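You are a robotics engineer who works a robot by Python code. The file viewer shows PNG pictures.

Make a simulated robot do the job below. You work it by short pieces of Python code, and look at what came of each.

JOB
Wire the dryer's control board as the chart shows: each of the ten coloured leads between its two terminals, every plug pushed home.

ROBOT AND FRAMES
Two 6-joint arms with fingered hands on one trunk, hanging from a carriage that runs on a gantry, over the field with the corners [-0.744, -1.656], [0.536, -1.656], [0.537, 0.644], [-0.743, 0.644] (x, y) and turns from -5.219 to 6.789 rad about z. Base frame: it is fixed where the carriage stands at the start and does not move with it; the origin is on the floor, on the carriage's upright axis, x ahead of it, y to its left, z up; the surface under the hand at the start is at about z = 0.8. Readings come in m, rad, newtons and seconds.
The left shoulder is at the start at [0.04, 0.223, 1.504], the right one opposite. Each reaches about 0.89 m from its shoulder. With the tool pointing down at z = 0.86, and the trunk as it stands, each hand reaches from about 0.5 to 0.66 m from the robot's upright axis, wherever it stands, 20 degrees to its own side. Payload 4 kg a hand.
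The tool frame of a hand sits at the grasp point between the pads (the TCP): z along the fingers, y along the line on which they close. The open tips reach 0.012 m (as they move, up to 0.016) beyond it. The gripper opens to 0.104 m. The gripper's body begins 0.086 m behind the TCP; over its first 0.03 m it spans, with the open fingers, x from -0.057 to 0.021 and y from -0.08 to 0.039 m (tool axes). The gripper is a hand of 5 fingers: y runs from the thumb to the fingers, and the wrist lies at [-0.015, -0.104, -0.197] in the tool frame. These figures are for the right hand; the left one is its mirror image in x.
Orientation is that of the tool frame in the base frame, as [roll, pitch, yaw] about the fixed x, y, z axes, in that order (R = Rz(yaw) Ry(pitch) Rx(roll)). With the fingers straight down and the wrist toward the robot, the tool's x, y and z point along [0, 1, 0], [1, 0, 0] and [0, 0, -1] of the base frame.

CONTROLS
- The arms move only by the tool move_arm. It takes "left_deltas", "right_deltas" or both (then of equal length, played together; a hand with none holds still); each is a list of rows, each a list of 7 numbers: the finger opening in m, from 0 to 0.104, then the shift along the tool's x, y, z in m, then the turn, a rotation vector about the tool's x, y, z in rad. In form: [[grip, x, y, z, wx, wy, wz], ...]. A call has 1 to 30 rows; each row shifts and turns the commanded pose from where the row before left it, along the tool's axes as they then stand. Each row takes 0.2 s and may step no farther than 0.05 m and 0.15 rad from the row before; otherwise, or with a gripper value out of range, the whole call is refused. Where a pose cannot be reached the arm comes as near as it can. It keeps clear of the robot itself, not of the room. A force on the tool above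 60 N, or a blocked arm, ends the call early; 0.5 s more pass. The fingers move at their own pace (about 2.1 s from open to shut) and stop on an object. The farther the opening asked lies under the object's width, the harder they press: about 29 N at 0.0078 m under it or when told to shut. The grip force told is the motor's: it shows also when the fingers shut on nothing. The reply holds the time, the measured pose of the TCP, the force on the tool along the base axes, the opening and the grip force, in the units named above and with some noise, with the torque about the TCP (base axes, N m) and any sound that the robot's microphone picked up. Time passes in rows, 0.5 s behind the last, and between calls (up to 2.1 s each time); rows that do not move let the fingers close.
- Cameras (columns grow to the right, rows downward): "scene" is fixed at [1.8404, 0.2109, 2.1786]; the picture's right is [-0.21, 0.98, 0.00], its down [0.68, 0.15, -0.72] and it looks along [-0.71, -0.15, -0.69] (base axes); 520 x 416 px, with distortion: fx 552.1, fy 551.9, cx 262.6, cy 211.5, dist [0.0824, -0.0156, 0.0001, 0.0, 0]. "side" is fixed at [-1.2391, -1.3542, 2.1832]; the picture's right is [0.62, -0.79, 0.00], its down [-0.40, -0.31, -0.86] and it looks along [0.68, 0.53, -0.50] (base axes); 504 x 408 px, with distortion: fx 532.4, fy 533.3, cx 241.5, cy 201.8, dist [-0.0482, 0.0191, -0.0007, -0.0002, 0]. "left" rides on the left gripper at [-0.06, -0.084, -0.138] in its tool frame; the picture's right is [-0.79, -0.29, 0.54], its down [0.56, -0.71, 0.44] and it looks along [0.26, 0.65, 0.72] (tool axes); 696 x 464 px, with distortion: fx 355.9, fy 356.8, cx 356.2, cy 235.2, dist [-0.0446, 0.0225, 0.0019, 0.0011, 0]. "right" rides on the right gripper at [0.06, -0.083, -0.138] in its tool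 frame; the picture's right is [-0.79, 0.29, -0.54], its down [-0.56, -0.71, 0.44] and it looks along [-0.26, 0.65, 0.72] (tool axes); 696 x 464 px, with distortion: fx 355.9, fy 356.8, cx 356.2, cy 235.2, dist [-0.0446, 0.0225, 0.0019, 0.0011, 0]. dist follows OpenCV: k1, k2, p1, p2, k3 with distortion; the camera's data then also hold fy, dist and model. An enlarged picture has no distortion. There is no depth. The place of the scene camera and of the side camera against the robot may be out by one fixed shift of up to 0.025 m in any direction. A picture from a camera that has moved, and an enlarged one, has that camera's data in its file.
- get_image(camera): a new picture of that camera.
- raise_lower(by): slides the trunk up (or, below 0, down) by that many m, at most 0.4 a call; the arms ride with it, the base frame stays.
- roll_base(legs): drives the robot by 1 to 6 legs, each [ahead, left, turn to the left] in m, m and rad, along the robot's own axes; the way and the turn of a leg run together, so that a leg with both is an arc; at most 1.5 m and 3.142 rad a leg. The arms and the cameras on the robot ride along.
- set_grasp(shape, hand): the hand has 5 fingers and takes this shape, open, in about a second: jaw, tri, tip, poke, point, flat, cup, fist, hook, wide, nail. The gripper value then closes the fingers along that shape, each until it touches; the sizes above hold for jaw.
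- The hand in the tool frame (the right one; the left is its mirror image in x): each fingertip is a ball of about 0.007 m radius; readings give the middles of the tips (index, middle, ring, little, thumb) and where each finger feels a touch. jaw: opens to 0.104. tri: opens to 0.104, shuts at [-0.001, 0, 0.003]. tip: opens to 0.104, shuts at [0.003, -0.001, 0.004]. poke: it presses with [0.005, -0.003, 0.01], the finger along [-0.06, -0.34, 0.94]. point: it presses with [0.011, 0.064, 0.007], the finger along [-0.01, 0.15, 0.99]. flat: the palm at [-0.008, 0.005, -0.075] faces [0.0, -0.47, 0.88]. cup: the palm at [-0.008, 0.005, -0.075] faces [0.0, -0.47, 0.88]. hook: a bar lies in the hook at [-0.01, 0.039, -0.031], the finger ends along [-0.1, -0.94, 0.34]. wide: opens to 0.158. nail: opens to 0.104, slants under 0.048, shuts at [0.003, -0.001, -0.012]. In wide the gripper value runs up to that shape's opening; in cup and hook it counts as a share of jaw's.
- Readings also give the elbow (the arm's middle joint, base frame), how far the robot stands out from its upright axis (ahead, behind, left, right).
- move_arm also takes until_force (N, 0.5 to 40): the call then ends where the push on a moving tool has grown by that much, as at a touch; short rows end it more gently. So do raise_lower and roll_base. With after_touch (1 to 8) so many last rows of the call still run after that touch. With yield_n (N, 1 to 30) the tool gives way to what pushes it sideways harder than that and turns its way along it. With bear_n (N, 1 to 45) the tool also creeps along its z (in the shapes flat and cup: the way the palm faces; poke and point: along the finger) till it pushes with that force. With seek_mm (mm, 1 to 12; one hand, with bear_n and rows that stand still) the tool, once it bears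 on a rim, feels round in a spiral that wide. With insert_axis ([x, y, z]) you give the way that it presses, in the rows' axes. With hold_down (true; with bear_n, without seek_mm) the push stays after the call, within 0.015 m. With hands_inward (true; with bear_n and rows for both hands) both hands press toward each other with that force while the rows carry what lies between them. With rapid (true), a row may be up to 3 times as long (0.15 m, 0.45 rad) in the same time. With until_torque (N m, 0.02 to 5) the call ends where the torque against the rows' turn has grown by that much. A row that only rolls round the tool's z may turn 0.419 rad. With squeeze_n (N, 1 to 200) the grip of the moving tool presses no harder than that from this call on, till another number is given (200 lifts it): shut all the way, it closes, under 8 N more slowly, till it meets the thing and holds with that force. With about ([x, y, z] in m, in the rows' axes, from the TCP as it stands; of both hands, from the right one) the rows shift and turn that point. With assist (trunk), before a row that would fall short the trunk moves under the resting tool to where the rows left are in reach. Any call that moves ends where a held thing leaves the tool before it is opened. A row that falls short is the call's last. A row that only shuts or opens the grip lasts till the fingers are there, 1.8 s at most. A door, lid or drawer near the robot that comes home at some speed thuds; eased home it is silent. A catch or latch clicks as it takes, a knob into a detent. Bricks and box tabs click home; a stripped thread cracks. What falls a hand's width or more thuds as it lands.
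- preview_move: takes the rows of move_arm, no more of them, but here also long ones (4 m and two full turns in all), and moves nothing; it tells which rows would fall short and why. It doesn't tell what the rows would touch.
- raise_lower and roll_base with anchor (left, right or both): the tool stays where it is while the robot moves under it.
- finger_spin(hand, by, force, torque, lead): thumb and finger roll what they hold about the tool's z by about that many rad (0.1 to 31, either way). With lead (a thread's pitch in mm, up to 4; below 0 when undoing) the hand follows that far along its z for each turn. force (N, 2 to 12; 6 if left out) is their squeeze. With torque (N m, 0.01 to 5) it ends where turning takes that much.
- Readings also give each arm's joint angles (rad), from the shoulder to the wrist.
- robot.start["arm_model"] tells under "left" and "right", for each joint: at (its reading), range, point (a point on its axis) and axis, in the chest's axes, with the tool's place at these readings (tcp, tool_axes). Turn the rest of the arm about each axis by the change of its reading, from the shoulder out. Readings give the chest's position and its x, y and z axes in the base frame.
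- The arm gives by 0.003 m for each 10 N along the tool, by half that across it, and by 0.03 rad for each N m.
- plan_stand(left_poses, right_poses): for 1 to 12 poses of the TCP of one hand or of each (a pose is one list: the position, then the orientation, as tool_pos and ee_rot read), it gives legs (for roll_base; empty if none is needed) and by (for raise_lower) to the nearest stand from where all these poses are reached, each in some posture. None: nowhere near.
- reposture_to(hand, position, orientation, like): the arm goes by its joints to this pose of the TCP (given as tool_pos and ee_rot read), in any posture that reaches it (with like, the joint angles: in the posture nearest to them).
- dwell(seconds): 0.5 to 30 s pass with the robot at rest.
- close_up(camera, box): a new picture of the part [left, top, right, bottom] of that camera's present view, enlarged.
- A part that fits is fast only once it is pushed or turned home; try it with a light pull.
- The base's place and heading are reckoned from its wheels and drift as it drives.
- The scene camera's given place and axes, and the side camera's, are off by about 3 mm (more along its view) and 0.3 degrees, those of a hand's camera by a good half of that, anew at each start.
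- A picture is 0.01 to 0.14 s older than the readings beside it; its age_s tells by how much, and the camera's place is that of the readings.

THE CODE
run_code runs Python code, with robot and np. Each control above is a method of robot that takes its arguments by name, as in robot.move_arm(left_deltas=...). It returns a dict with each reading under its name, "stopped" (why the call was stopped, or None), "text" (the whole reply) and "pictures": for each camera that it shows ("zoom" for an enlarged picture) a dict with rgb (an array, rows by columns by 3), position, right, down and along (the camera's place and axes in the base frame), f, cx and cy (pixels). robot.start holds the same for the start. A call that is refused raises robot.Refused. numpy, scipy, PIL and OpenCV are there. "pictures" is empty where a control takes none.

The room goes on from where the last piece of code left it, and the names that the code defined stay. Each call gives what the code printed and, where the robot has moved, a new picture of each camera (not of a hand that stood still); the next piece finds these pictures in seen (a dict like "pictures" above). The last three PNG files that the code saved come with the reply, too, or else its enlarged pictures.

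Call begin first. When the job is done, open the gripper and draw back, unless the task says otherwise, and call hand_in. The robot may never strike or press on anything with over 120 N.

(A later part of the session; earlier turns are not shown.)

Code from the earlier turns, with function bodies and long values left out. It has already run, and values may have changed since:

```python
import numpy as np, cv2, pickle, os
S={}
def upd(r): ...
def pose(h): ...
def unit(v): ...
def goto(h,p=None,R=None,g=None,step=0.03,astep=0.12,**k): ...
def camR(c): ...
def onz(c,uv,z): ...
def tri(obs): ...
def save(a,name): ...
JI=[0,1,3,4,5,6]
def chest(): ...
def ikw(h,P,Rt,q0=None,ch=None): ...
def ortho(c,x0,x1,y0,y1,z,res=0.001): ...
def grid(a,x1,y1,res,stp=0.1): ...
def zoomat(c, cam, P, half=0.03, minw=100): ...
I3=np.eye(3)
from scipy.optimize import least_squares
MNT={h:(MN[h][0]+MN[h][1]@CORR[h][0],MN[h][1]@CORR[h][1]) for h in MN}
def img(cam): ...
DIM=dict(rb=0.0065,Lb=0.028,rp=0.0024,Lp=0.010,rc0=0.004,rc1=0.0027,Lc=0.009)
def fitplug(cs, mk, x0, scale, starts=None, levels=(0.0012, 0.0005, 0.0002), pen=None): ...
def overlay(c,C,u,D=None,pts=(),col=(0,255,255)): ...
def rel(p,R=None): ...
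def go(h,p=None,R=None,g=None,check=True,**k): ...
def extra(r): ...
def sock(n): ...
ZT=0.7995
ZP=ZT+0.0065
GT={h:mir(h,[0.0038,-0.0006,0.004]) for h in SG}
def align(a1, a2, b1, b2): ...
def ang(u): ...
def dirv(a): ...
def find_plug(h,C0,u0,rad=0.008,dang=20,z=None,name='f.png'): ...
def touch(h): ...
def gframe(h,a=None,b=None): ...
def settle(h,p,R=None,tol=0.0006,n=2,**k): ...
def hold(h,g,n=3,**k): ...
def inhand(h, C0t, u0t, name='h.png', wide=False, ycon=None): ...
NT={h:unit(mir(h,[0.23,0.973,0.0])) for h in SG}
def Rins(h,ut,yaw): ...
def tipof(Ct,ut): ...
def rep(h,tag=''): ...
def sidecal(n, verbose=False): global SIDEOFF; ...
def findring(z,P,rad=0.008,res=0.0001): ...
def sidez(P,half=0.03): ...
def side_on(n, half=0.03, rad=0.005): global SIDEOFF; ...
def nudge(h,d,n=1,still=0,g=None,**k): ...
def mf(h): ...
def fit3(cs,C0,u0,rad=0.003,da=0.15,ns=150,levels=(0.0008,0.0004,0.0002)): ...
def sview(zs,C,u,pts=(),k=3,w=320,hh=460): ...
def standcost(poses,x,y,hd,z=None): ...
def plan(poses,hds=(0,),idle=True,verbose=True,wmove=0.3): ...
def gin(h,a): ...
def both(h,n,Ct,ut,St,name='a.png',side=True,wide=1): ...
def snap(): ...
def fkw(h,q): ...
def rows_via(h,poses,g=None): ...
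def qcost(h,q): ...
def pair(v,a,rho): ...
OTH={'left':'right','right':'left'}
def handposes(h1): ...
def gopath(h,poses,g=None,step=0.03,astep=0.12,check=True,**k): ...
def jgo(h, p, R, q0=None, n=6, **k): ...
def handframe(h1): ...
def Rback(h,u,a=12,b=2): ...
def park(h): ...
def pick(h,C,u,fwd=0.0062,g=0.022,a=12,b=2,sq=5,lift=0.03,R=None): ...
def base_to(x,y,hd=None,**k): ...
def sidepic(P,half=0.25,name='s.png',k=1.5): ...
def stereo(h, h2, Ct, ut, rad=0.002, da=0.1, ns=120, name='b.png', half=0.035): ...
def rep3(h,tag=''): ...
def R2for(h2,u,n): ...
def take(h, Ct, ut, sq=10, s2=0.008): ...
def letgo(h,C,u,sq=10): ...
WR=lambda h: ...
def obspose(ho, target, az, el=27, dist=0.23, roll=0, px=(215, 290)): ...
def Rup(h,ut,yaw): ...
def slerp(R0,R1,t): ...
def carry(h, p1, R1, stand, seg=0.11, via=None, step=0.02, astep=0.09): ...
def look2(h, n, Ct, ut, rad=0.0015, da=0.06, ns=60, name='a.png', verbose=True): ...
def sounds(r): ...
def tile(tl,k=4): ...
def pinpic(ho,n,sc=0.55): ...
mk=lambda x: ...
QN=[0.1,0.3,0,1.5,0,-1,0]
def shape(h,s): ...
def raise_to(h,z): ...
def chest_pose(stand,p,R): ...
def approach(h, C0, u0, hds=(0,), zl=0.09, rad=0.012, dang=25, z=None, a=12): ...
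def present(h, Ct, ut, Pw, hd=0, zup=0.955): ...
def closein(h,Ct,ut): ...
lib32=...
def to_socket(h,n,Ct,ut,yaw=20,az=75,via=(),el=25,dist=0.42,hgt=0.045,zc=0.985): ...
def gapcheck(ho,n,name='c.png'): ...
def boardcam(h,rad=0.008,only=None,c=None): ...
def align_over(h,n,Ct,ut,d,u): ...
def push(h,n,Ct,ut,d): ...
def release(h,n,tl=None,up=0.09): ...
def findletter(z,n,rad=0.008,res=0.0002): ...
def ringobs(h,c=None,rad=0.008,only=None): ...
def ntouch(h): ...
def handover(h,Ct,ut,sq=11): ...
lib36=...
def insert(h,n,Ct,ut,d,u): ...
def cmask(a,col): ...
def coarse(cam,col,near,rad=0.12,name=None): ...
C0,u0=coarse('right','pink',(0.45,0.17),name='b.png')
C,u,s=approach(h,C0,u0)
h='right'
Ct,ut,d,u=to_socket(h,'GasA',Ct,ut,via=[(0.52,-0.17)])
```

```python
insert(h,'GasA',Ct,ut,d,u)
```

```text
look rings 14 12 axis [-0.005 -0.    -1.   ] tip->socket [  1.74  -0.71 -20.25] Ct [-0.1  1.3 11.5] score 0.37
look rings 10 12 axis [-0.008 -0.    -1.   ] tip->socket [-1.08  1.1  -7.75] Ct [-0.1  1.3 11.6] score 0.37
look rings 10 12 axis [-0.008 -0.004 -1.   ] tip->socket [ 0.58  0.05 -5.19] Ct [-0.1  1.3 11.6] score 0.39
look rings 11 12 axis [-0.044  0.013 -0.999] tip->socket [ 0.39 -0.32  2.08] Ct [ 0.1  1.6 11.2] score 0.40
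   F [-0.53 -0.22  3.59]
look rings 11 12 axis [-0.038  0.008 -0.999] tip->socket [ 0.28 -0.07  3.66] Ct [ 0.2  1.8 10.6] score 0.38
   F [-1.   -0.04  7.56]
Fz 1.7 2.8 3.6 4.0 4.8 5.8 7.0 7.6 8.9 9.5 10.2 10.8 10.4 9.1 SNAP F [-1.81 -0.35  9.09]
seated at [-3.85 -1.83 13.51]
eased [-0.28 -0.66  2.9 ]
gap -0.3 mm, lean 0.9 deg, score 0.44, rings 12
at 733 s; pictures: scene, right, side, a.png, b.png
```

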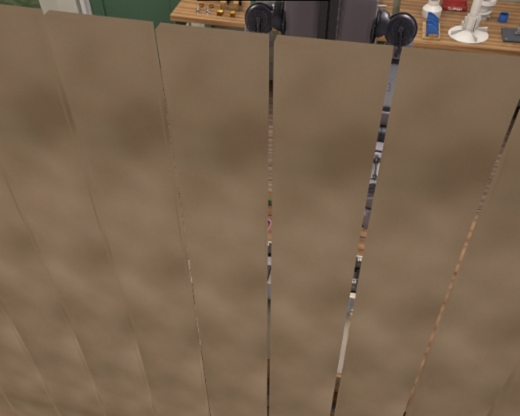

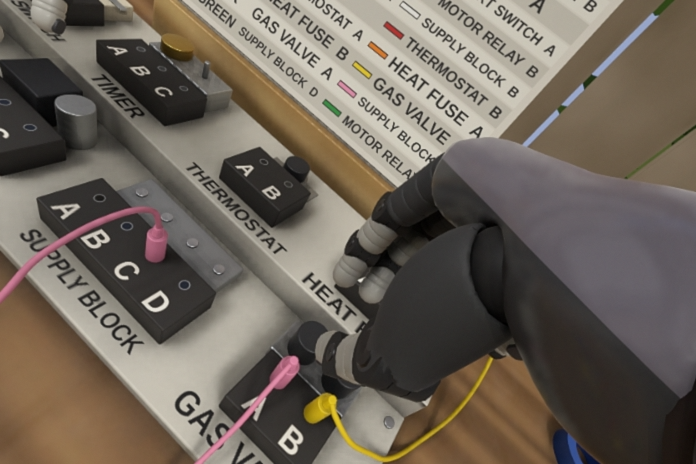

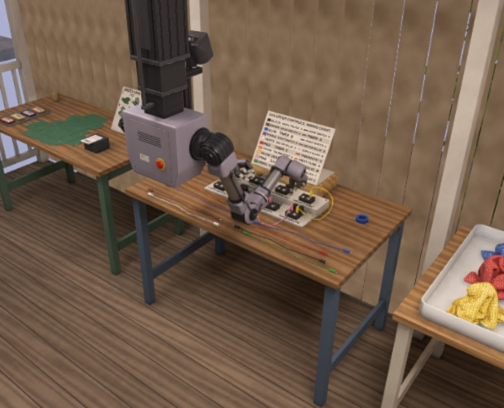

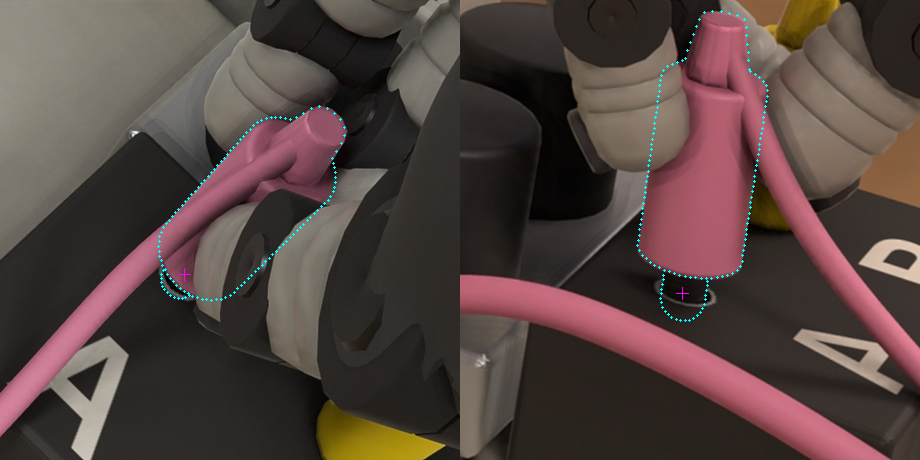

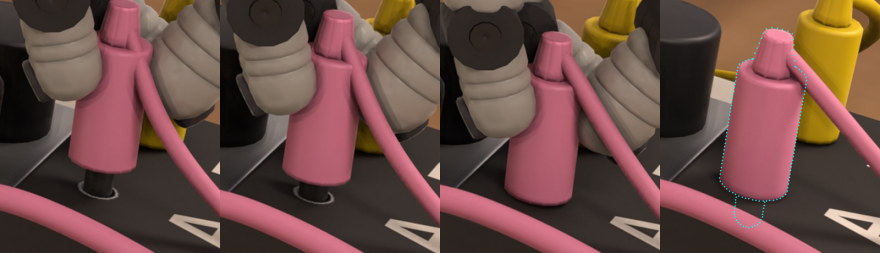

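```python
lib37=r'''
def refind(h,col,C0,u0,z=None):
    try: C1,u1=coarse(h,col,C0,rad=0.06)
    except RuntimeError as e: print(e); C1,u1=C0,u0
    return C1,u1
def approach(h,col,C0,u0,hds=(0,),zl=0.09,z=None,a=12):
    h2=OTH[h]; C0=np.array([C0[0],C0[1],ZP if z is None else z]); R=Rback(h,u0,a)
    stand=plan([(h,C0+[0,0,0.004],R),(h,C0+[0,0,0.14],R)],hds=hds,wmove=0.05,verbose=False); print('stand',np.round(stand,2))
    for k in (h2,h): raise_to(k,1.02)
    park(h2)
    pl=C0+u0*0.035+[0,0,zl]
    pc,Rc=chest_pose(stand,np.r_[pl[:2],1.03],R); jgo(h,*rel(pc,Rc))
    shape(h,'tip'); shape(h2,'tri'); hold(h2,0.03,1); hold(h,0.022,1)
    base_to(*stand)
    go(h,pl,R); hold(h,0.022,3)
    C1,u1=refind(h,col,C0,u0)
    if np.hypot(*(C1-C0)[:2])>0.012:
        go(h,C1+u0*0.035+[0,0,zl],R); C1,u1=refind(h,col,C1,u0)
    return find_plug(h,C1,u0 if abs(u0@u1)<0.5 else unit(u0+u1*np.sign(u0@u1)),rad=0.008,dang=30,z=z)
'''
open('lib37.py','w').write(lib37); exec(lib37)
h='right'
C,u,s=approach(h,'green',[0.387,-0.555],dirv(-90))
if s>0.42:
    Ct,ut=pick(h,C,u)
    Ct,ut=present(h,Ct,ut,(0.42,-0.40))
```

```text
stand [-0.17 -0.18  0.  ]
coarse green [ 0.383 -0.547  0.806] ang -90
plug [ 0.3832 -0.5487  0.806 ] ang -90.0 score 0.49
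down: off [ 1.  -1.4  2.6] touch [[0.0032, 0.0179, 0.0121], -, -, -, -] stop True
shut t 761.2 w 0.0057 gf 5.0 F [0.4, 0.4, 2.3] tips [  5.7   9.4   4.4  -0.1 -11.9   2.9] touch [[0.0051, 0.0059, 0.0066], -, -, -, [0.0008, -0.0065, 0.0043]] 
lift t 762.9 w 0.0056 gf 5.4 F [0.4, 0.2, -1.0] tips [  5.7   9.4   4.4  -1.3 -12.2   2.6] touch [[0.0055, 0.0055, 0.0048], -, -, -, [0.0009, -0.007, 0.0049]] 
presented t 776.7 w 0.0077 gf 5.0 F [-1.0, 1.2, -0.6] tips [  6.3  10.1   4.   -0.1 -11.8   2.4] touch [[0.0045, 0.0051, 0.0046], -, -, -, [0.0008, -0.0064, 0.0051]] 
stereo Ct [10.2 -3.6  7.6] ut [-0.923  0.295 -0.247] cam2 shift -0.2 score 0.39
at 782 s; pictures: scene, right, left, side, f.png, a.png
```

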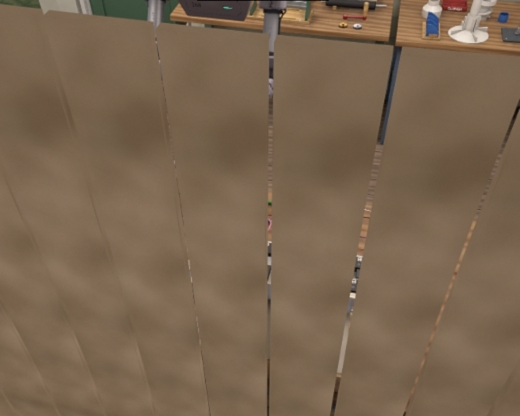

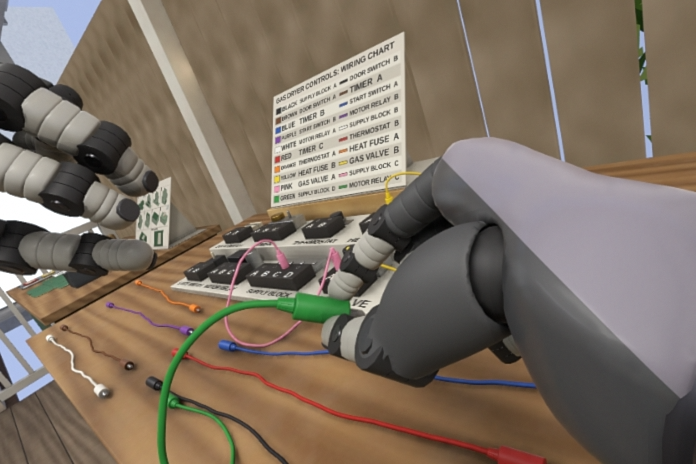

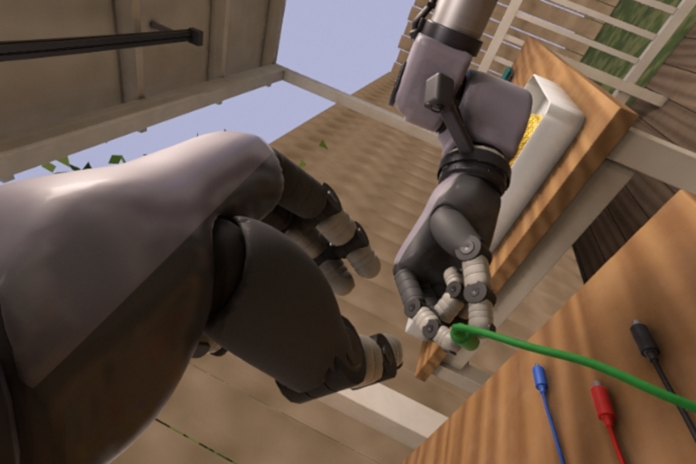

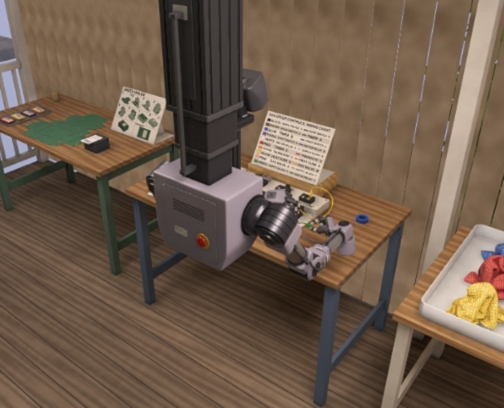

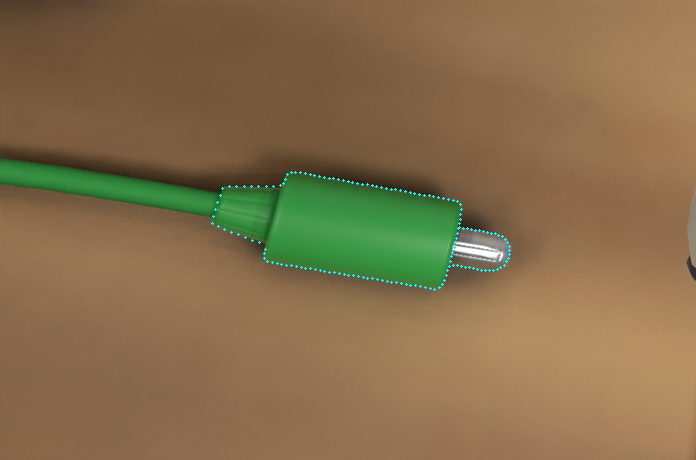

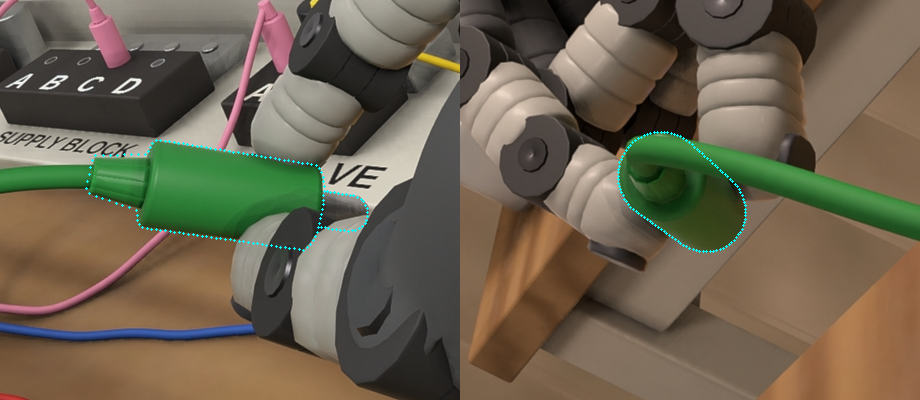

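```python
Ct,ut=handover('right',Ct,ut); h='left'
Ct,ut,d,u=to_socket(h,'SupD',Ct,ut,yaw=12,az=72,el=29,via=[(0.52,-0.25)])
```

```text
stereo Ct [ 9.9 -2.9  8.2] ut [-0.918  0.334 -0.212] cam2 shift 0.4 score 0.33
pinch ahead 8.4, take behind 6.5
in [ 1.1 -1.9 -1.2] None
shut t 790.8 w 0.0042 gf 8.2 F [-0.9, -0.3, 0.3] tips [ -6.1   9.6   3.4   9.7   5.    4.8   0.  -13.3   2.1] touch [[-0.0032, 0.0053, 0.0042], [0.0054, 0.0027, 0.0034], -, -, [0.0017, -0.0069, 0.0038]] 
held t 796.0 w 0.0048 gf 11.1 F [0.0, -0.6, -0.2] tips [ -5.6   8.    2.9  10.1   4.7   2.9   0.4 -12.6   2.8] touch [[-0.0044, 0.0042, 0.0035], [0.0054, 0.0015, 0.0041], -, -, [0.0007, -0.0076, 0.0028]] 
stereo Ct [ 0.1  0.2 11.6] ut [-0.     0.003  1.   ] cam2 shift 0.6 score 0.27
 t 813.3 w 0.003 gf 10.7 F [-0.4, -0.6, 0.3] tips [ -5.3   8.6   3.9   9.8   5.6   3.8  -0.1 -12.8   3.6] touch [[-0.0042, 0.0038, 0.0033], [0.0062, 0.0023, 0.0041], -, -, [-0.0008, -0.0071, 0.003]] 
locate 14 OFF mm/mrad [ 0.34   -1.3178 -0.8381  0.4842] rms 0.14
look rings 9 14 axis [ 0.076  0.136 -0.988] tip->socket [ -0.81   0.27 -47.79] Ct [-2.8 -0.7  9.2] score 0.29
at 813 s; pictures: scene, right, left, side, b.png, a.png
```

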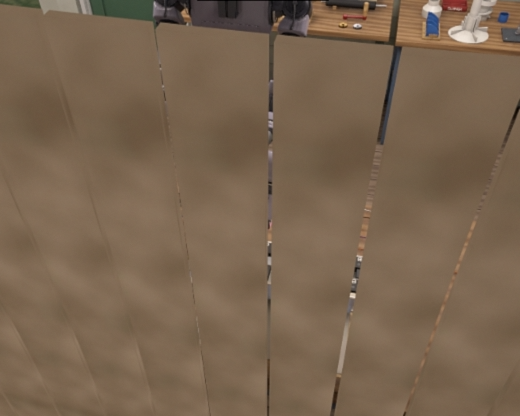

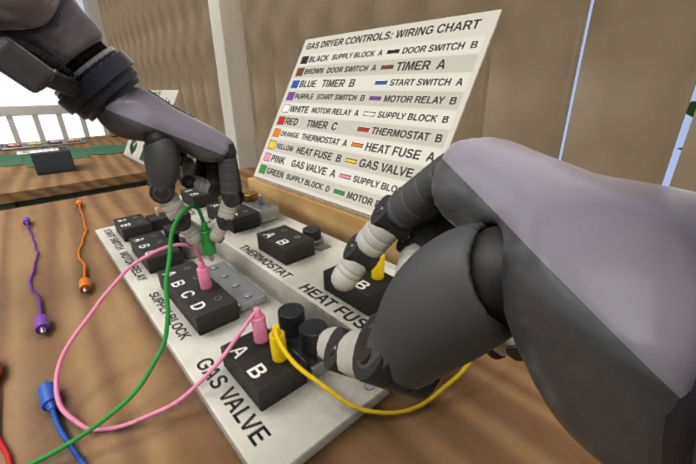

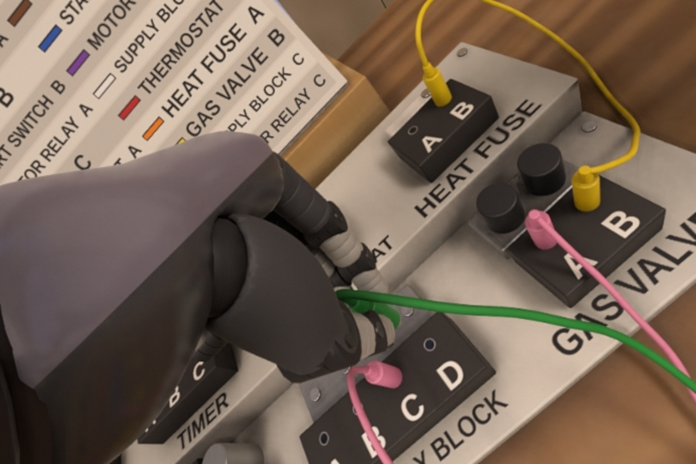

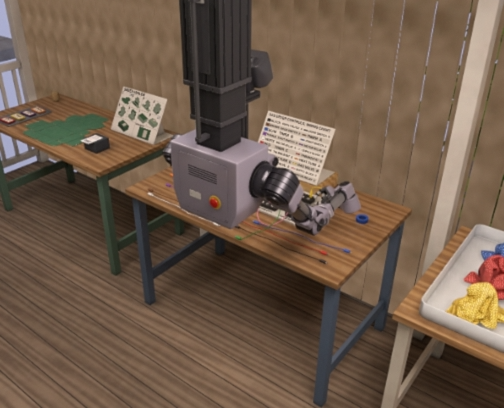

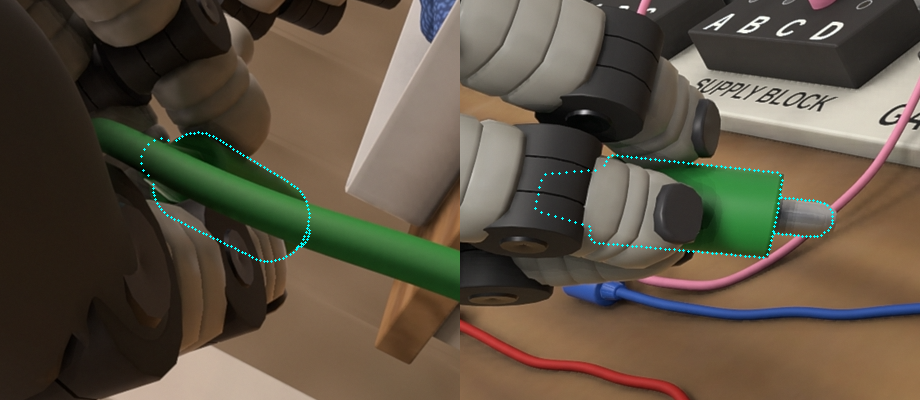

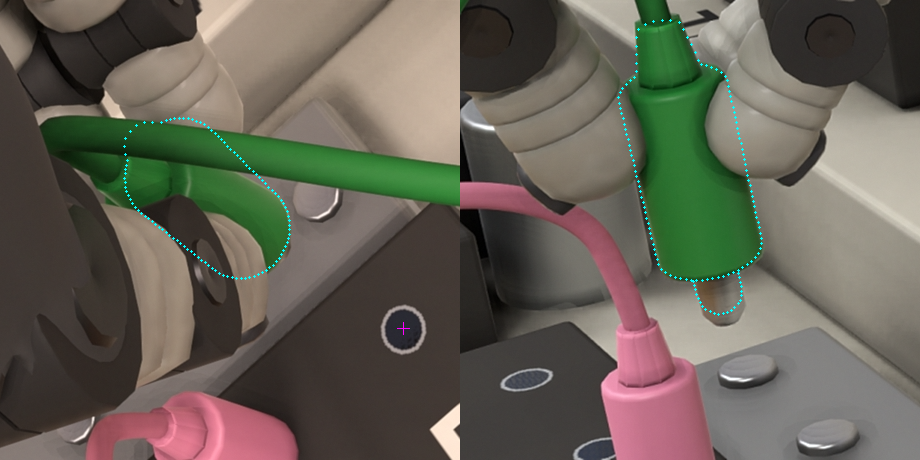

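```python
lib38=r'''
import re
def touchpts(h):
    t=touch(h)
    if t is None: return None
    v=eval(re.sub(r'-(?=\s*[,\]])','None',t)); return v
def gripcentre(h,n=4):
    L=[]
    for i in range(n):
        upd(robot.dwell(seconds=0.5)); v=touchpts(h)
        if v and all(v[k] is not None for k in (0,1,4)): L.append([v[k] for k in (0,1,4)])
    if not L: return None
    X=np.mean(L,0); f=lambda c:np.linalg.norm(X[:,:2]-c,axis=1)-0.006
    c=least_squares(f,X[:,:2].mean(0)).x; return np.r_[c,X[:,2].mean()]
GC={}
def look2(h,n,Ct,ut,rad=0.0015,da=0.06,ns=60,name='a.png',verbose=True,newgc=False):
    ho=OTH[h]
    if newgc or h not in GC: GC[h]=gripcentre(h); print('grip centre',None if GC[h] is None else (GC[h]*1000).round(1))
    p,R=pose(h); C,u=p+R@Ct,R@ut
    m1,n1=boardcam(h); m2,n2=boardcam(ho)
    z1=m1(zoomat(img(h),h,C+[0,0,-0.005],0.03)); z2=m2(zoomat(img(ho),ho,C+[0,0,-0.008],0.032,minw=80))
    Rt=camR(z1)@MNT[h][1].T; pt=z1['position']-Rt@MNT[h][0]
    C0,u0=pt+Rt@Ct,unit(Rt@ut); G=None if GC[h] is None else pt+Rt@GC[h]
    a=unit(np.cross(u0,[0.3,0.5,0.1])); b=np.cross(u0,a)
    mk=lambda x:(C0+x[:3],unit(u0+a*x[3]+b*x[4]),DIM)
    def pen(x):
        C,u,_=mk(x); e=0.002*(x[3]**2+x[4]**2)/da**2
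        if G is not None:
            w=G-C; e+=0.006*(w@w-(w@u)**2)/0.001**2
        return e
    rs=np.random.RandomState(1); sc=[.001,.001,.001,.05,.05]
    starts=[np.zeros(5)]+[np.r_[rs.uniform(-rad,rad,3),rs.uniform(-da,da,2)] for i in range(ns)]
    r1=fitplug([z1,z2],mk,np.zeros(5),sc,starts,levels=(0.0006,0.0003,0.0002),pen=pen)
    r2=fitplug([z1,z2],mk,np.zeros(5),sc,None,levels=(0.0003,0.0002),pen=pen)
    x,s=max(r1,r2,key=lambda r:r[1]); C,u,_=mk(x)
    d=sock(n)-tipof(C,u)
    if verbose: print('look',n1,n2,'axis',u[:2].round(3),'tip->socket',(d*1000).round(1),'Ct',(Rt.T@(C-pt)*1000).round(1),'score %.2f pen %.3f'%(s+pen(x),pen(x)))
    if name: save(np.hstack([overlay(z,C,u,pts=[sock(n)])[:,120:580] for z in (z1,z2)]),name)
    return Rt.T@(C-pt),Rt.T@u,d,u
'''
open('lib38.py','w').write(lib38); exec(lib38)
lib32=lib32.replace("return look2(h,n,Ct,ut,rad=0.003,da=0.12,ns=200)","return look2(h,n,Ct,ut,rad=0.003,da=0.12,ns=200,newgc=True)"); exec(lib32); open('lib32.py','w').write(lib32)
Ct,ut,d,u=look2(h,'SupD',np.array([0.0001,0.0002,0.0116]),np.array([0,0.003,1.]),rad=0.003,da=0.12,ns=200,newgc=True)
```

```text
grip centre [ 0.3 -0.8  3.7]
look 9 14 axis [ 0.024 -0.035] tip->socket [ -0.4   1.7 -46.5] Ct [-0.3 -0.2 10.4] score 0.30 pen 0.002
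at 815 s; pictures: scene, side, a.png
```

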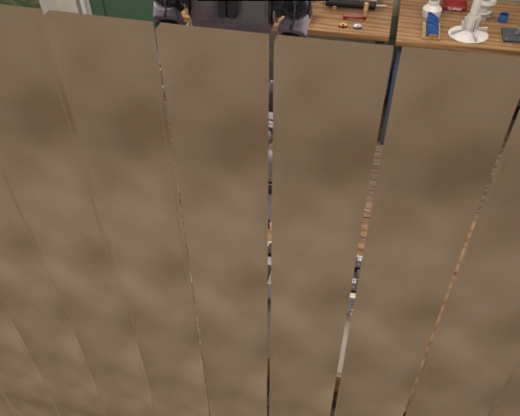

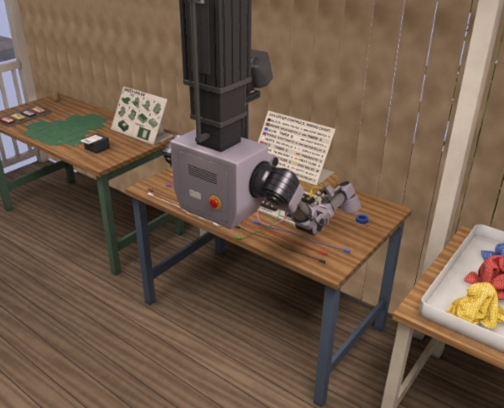

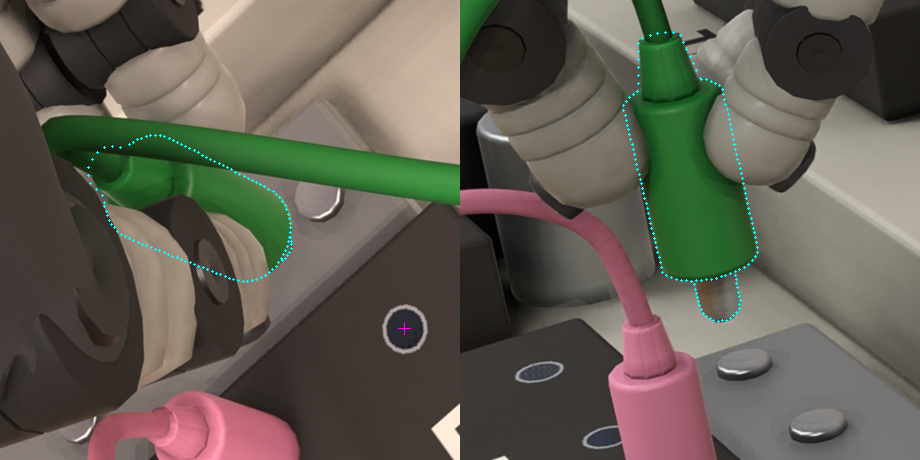

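```python
insert(h,'SupD',Ct,ut,d,u)
c=img('right'); save(c['rgb'],'c.png')
```

```text
look 9 15 axis [-0.015 -0.   ] tip->socket [  0.2  -0.1 -20. ] Ct [-0.6 -0.3 10. ] score 0.37 pen 0.004
look 7 14 axis [-0.017 -0.008] tip->socket [ 0.3  0.2 -6.5] Ct [-0.6 -0.1 10.2] score 0.38 pen 0.004
look 8 12 axis [-0.065 -0.041] tip->socket [0.3 0.3 1.9] Ct [-1.1 -0.5  9.7] score 0.39 pen 0.007
   F [-0.61 -0.04  3.13]
look 8 12 axis [-0.059 -0.005] tip->socket [0.1 0.1 4.3] Ct [-0.8 -0.4  9.4] score 0.38 pen 0.007
   F [-0.81  0.34  7.6 ]
Fz 0.7 1.4 1.7 3.1 5.1 5.1 6.1 6.8 7.6 9.2 9.9 10.9 11.7 9.1 SNAP F [-0.03  0.46  9.09]
seated at [-1.49 -0.87 12.67]
eased [2.94 0.79 1.06]
gap -0.2 mm, lean 0.1 deg, score 0.49, rings 13
at 847 s; pictures: scene, left, side, a.png, b.png, c.png
```

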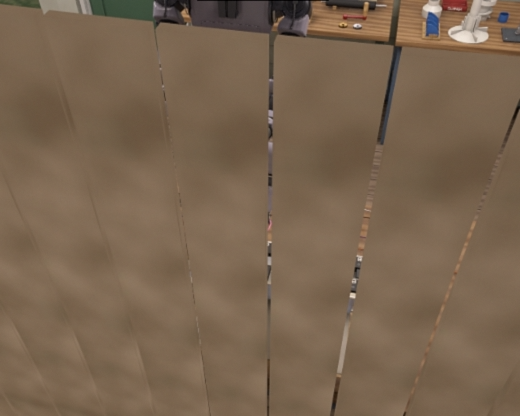

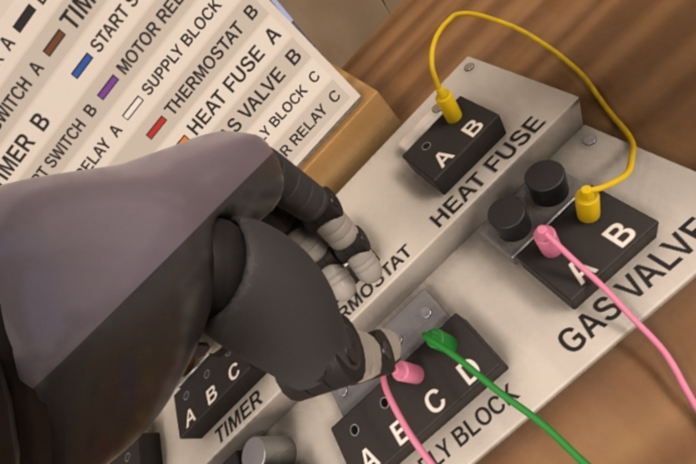

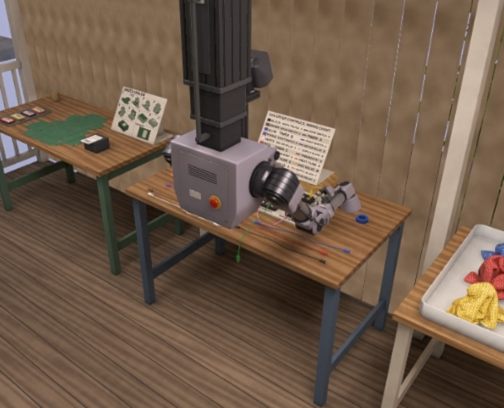

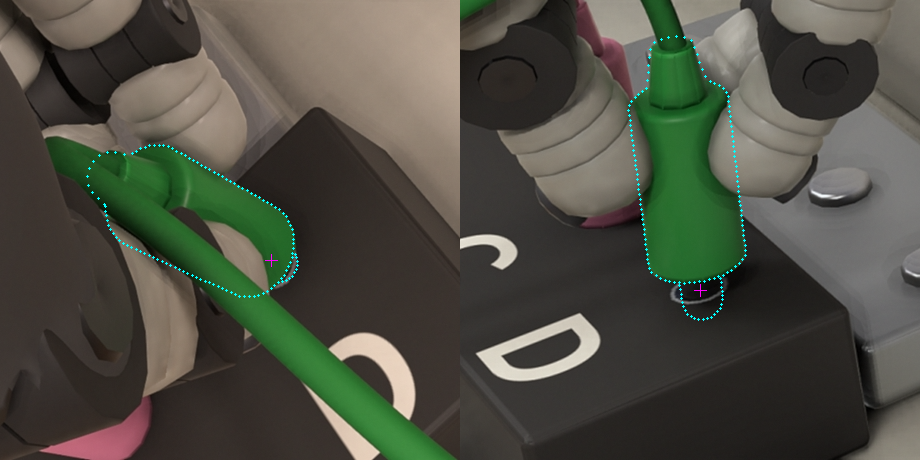

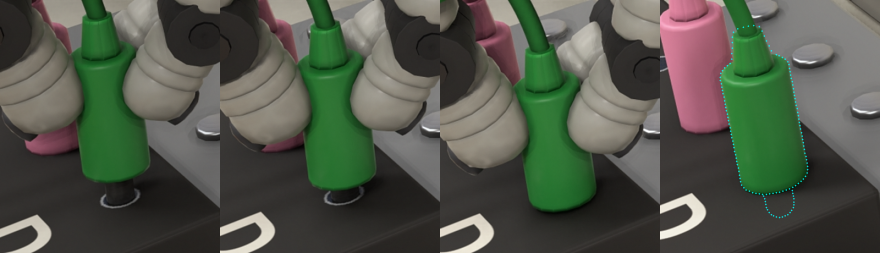

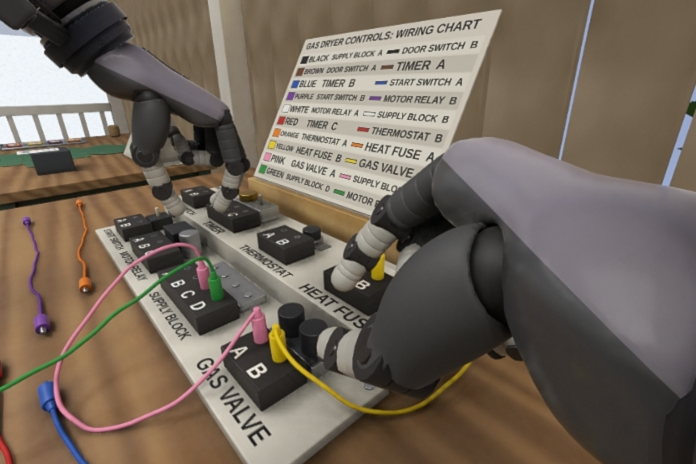

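```python
for k in ('right','left'): raise_to(k,1.03)
park('right'); park('left')
base_to(-0.35,0.05,0)
sidepic([0.36,-0.12,0.76],0.14)
```

```text
at 859 s; pictures: scene, right, left, side, s.png
```

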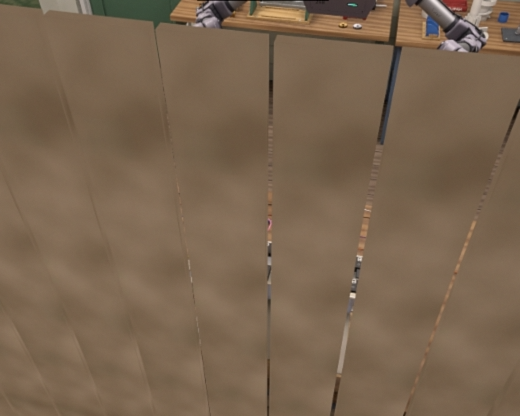

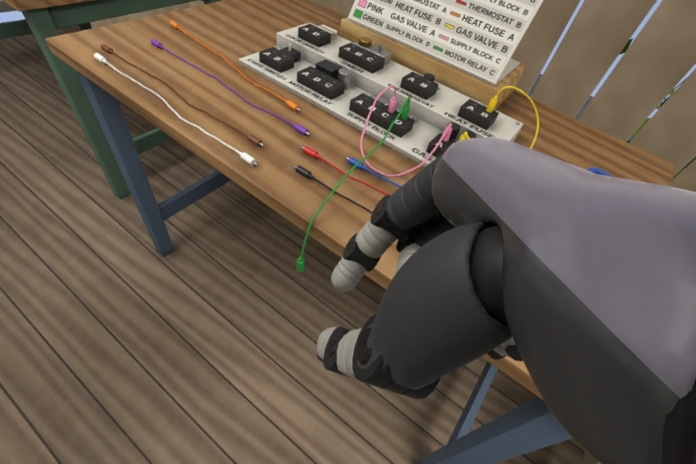

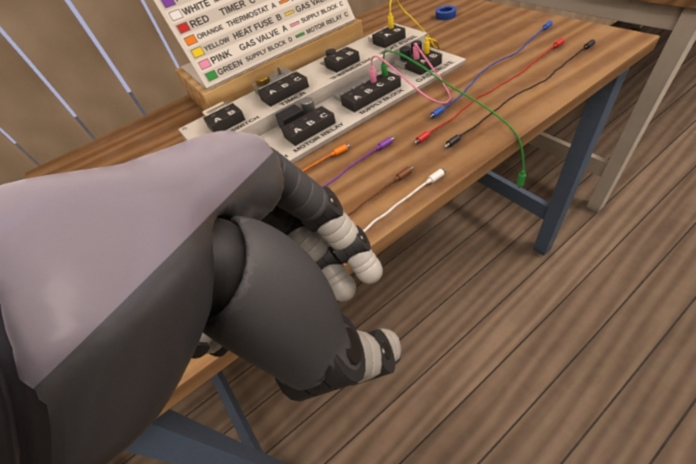

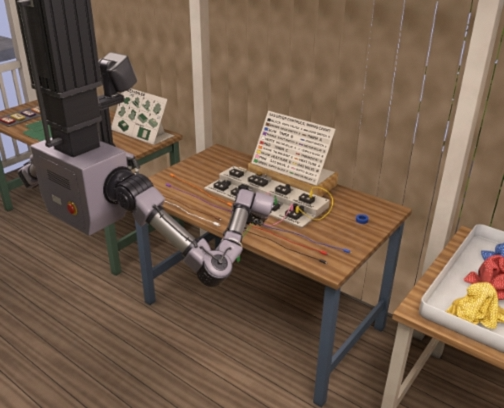

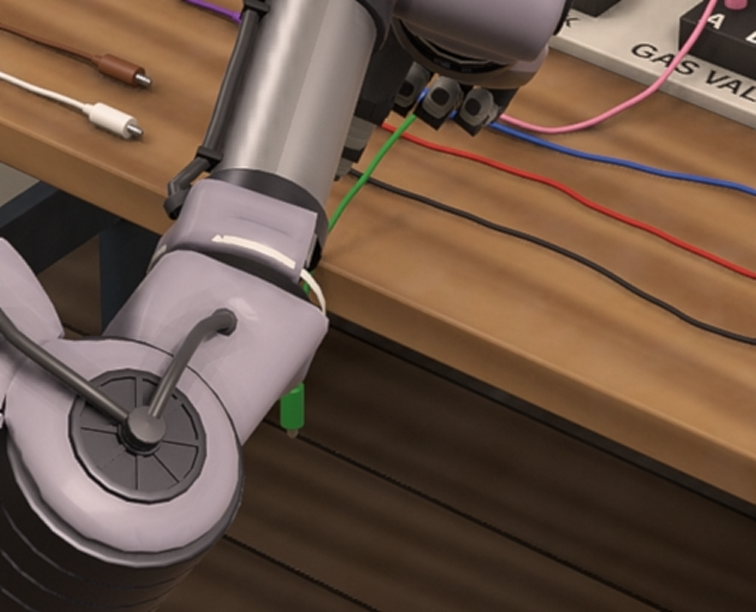

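```python
cr,cl=img('right'),img('left')
C0,e=tri([(cr,(300,264)),(cl,(522,178))]); print(C0,e)
zr=zoomat(cr,'right',C0,0.03,minw=60); zl=zoomat(cl,'left',C0,0.03,minw=60)
C,u,s=fit3([zr,zl],C0,[0,0,-1],rad=0.004,da=0.1); print(C,u,s)
print('edge',onz(cr,(313,228),ZT),onz(cr,(100,80),ZT),onz(cl,(520,137),ZT))
save(np.hstack([overlay(z,C,u)[:,150:550] for z in (zr,zl)]),'a.png')
h='left'; ut=-gframe(h,12,2)[0]
for yaw in (20,35,50):
    R=align(ut,NT[h],u,dirv(yaw)); 
    for cz in (1.355,1.2):
        q,ok=ikw(h,C,R,QN,(np.array([C[0]-0.6,C[1]-0.15,cz]),I3)); print(yaw,cz,R[:,2].round(2),ok,q[JI].round(2))
```

```text
[ 0.3024 -0.1066  0.7196] [0.0003 0.0003]
[ 0.3037 -0.1062  0.7159] [ 0.0022  0.0028 -1.    ] 0.5063906311988831
edge [ 0.322  -0.1118  0.7995] [0.3215 0.4632 0.7995] [ 0.3279 -0.1109  0.7995]
20 1.355 [ 0.34 -0.92  0.21] False [ 0.52  0.15  0.15  2.51 -1.11 -0.74]
20 1.2 [ 0.34 -0.92  0.21] True [ 0.36  0.18  0.77  2.2  -0.84 -0.27]
35 1.355 [ 0.57 -0.8   0.21] False [ 0.25  0.11  0.61  2.72 -0.76 -0.83]
35 1.2 [ 0.57 -0.8   0.21] True [ 0.21  0.13  0.98  2.43 -0.56 -0.46]
50 1.355 [ 0.75 -0.62  0.21] False [ 0.26  0.05  0.47  2.86 -0.84 -1.12]
50 1.2 [ 0.75 -0.62  0.21] False [ 0.16  0.06  0.94  2.86 -0.49 -1.03]
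at 859 s; pictures: a.png
```

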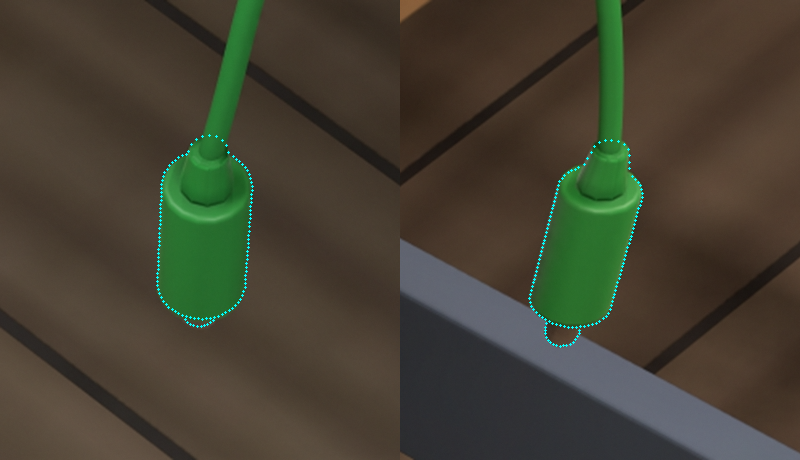

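```python
ut=-gframe(h,6,1)[0]; R=align(ut,NT[h],u,dirv(28)); Cg=C.copy()
shape('left','tip'); shape('right','tri'); hold('right',0.03,1); hold('left',0.03,1)
base_to(-0.36,-0.27,0)
r=upd(robot.raise_lower(by=-0.2)); extra(r); print(chest()[0],S['right_tool_pos'],S['left_tool_pos'])
P=C+u*0.0065-R@GT[h]; zt=R[:,2]
print(ikw(h,P,R,QN))
jgo(h,P-zt*0.07+[-0.07,0,0.05],R)
base_to(-0.27,-0.27,0)
go(h,P-zt*0.05+[-0.01,0,0],R,step=0.015); print(S['left_joint angles'])
zl=zoomat(img('left'),'left',C,0.03); zr=zoomat(img('right'),'right',C,0.03,minw=60)
C,u,s=fit3([zl,zr] if zr else [zl],C,u,rad=0.003,da=0.05); print(C,u,s)
save(np.hstack([overlay(z,C,u)[:,120:580] for z in (zl,zr) if z]),'a.png')
```

```text
[-0.3605 -0.2723  1.1573] [0.095, -0.6139, 0.8654] [0.1036, 0.0511, 0.8657]
(array([ 0.3693,  0.17  ,  0.    ,  0.979 ,  1.9475, -0.5527, -0.0209]), True)
[-0.028, 0.295, 0.0, 1.445, 1.998, -0.492, 0.087]
[ 0.3038 -0.1047  0.7174] [ 0.0002 -0.0009 -1.    ] 0.4655824303627014
at 878 s; pictures: scene, right, left, side, a.png
```

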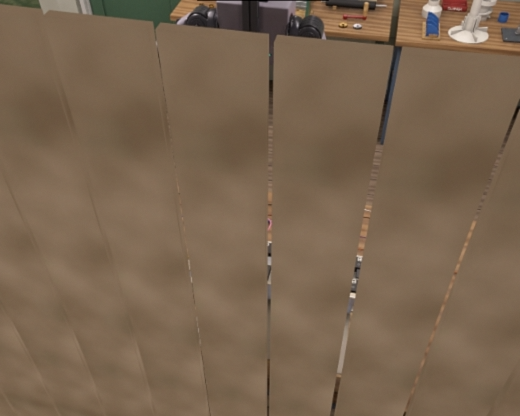

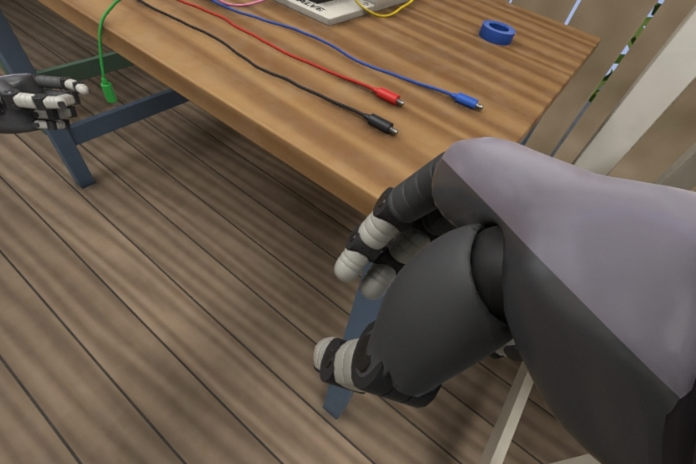

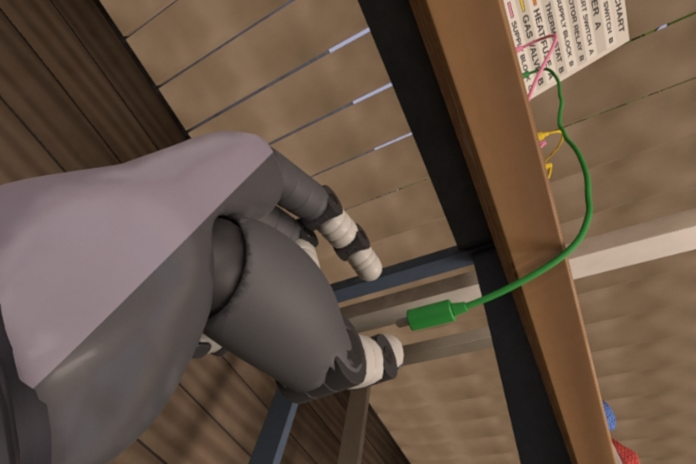

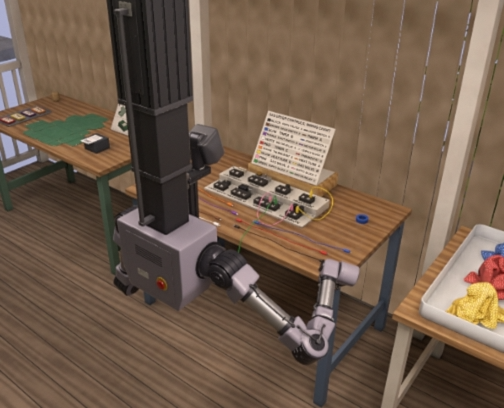

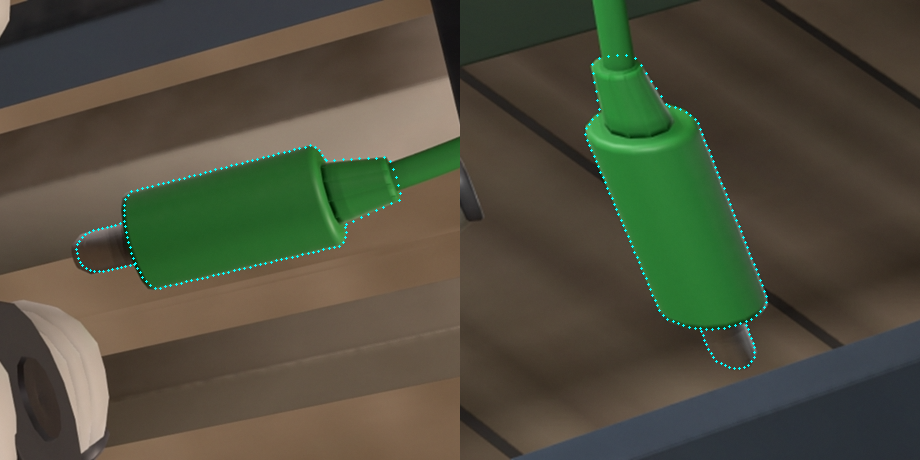

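```python
P=C+u*0.0065-R@GT[h]-zt*0.0008
goto(h,P-zt*0.012,R,g=0.026,step=0.008); settle(h,P-zt*0.012,R,n=3)
r=goto(h,P,R,step=0.002,until_force=2); print(R.T@(pose(h)[0]-P)*1000,r['stopped'])
hold(h,0.0,4,squeeze_n=5); rep(h,'shut')
p,Rm=pose(h); Ct,ut=Rm.T@(C-p),Rm.T@u
if ntouch(h)>=2:
    r=nudge(h,[-0.035,0,0.04],n=8); rep(h)
    r=nudge(h,[-0.005,0,0.06],n=8); rep(h)
    r=upd(robot.raise_lower(by=0.10)); extra(r)
    go(h,pose(h)[0]+[0.05,0,-0.02],step=0.01)
    r=upd(robot.raise_lower(by=1.355-chest()[0][2])); extra(r); rep(h); print(pose(h)[0],chest()[0])
```

```text
[-2.3297 -0.7166 -0.5941] None
shut t 885.1 w 0.0081 gf 5.4 F [0.1, 0.6, 0.6] tips [ -6.2  10.8   4.4   0.4 -10.4   3.3] touch [[-0.0052, 0.0068, 0.0051], -, -, -, [-0.001, -0.0048, 0.0046]] 
 t 887.2 w 0.0088 gf 5.5 F [-0.3, -0.1, -0.5] tips [ -6.2  10.8   4.4   1.2 -11.6   2.1] touch [[-0.0044, 0.0055, 0.0051], -, -, -, [-0.0009, -0.0064, 0.0042]] 
 t 889.2 w 0.0089 gf 5.1 F [0.0, -0.7, 0.6] tips [ -6.2  10.8   4.4   0.5 -11.5   3.2] touch [[-0.0047, 0.0063, 0.0048], -, -, -, [-0.0009, -0.0064, 0.0051]] 
   | left_touch: [[-0.0052, 0.0065, 0.0048], -, -, -, [-0.0013, -0.0043, 0.005]]
   | left_touch: [[-0.005, 0.0057, 0.0046], -, -, -, [-0.0018, -0.0047, 0.005]]
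 t 894.5 w 0.007 gf 5.9 F [-0.1, 0.4, -0.2] tips [ -6.2  10.8   4.4   0.5 -11.5   3.2] touch [[-0.005, 0.0057, 0.0046], -, -, -, [-0.0018, -0.0047, 0.005]] 
[ 0.3099 -0.1013  0.9863] [-0.2705 -0.2703  1.355 ]
at 895 s; pictures: scene, right, left, side
```

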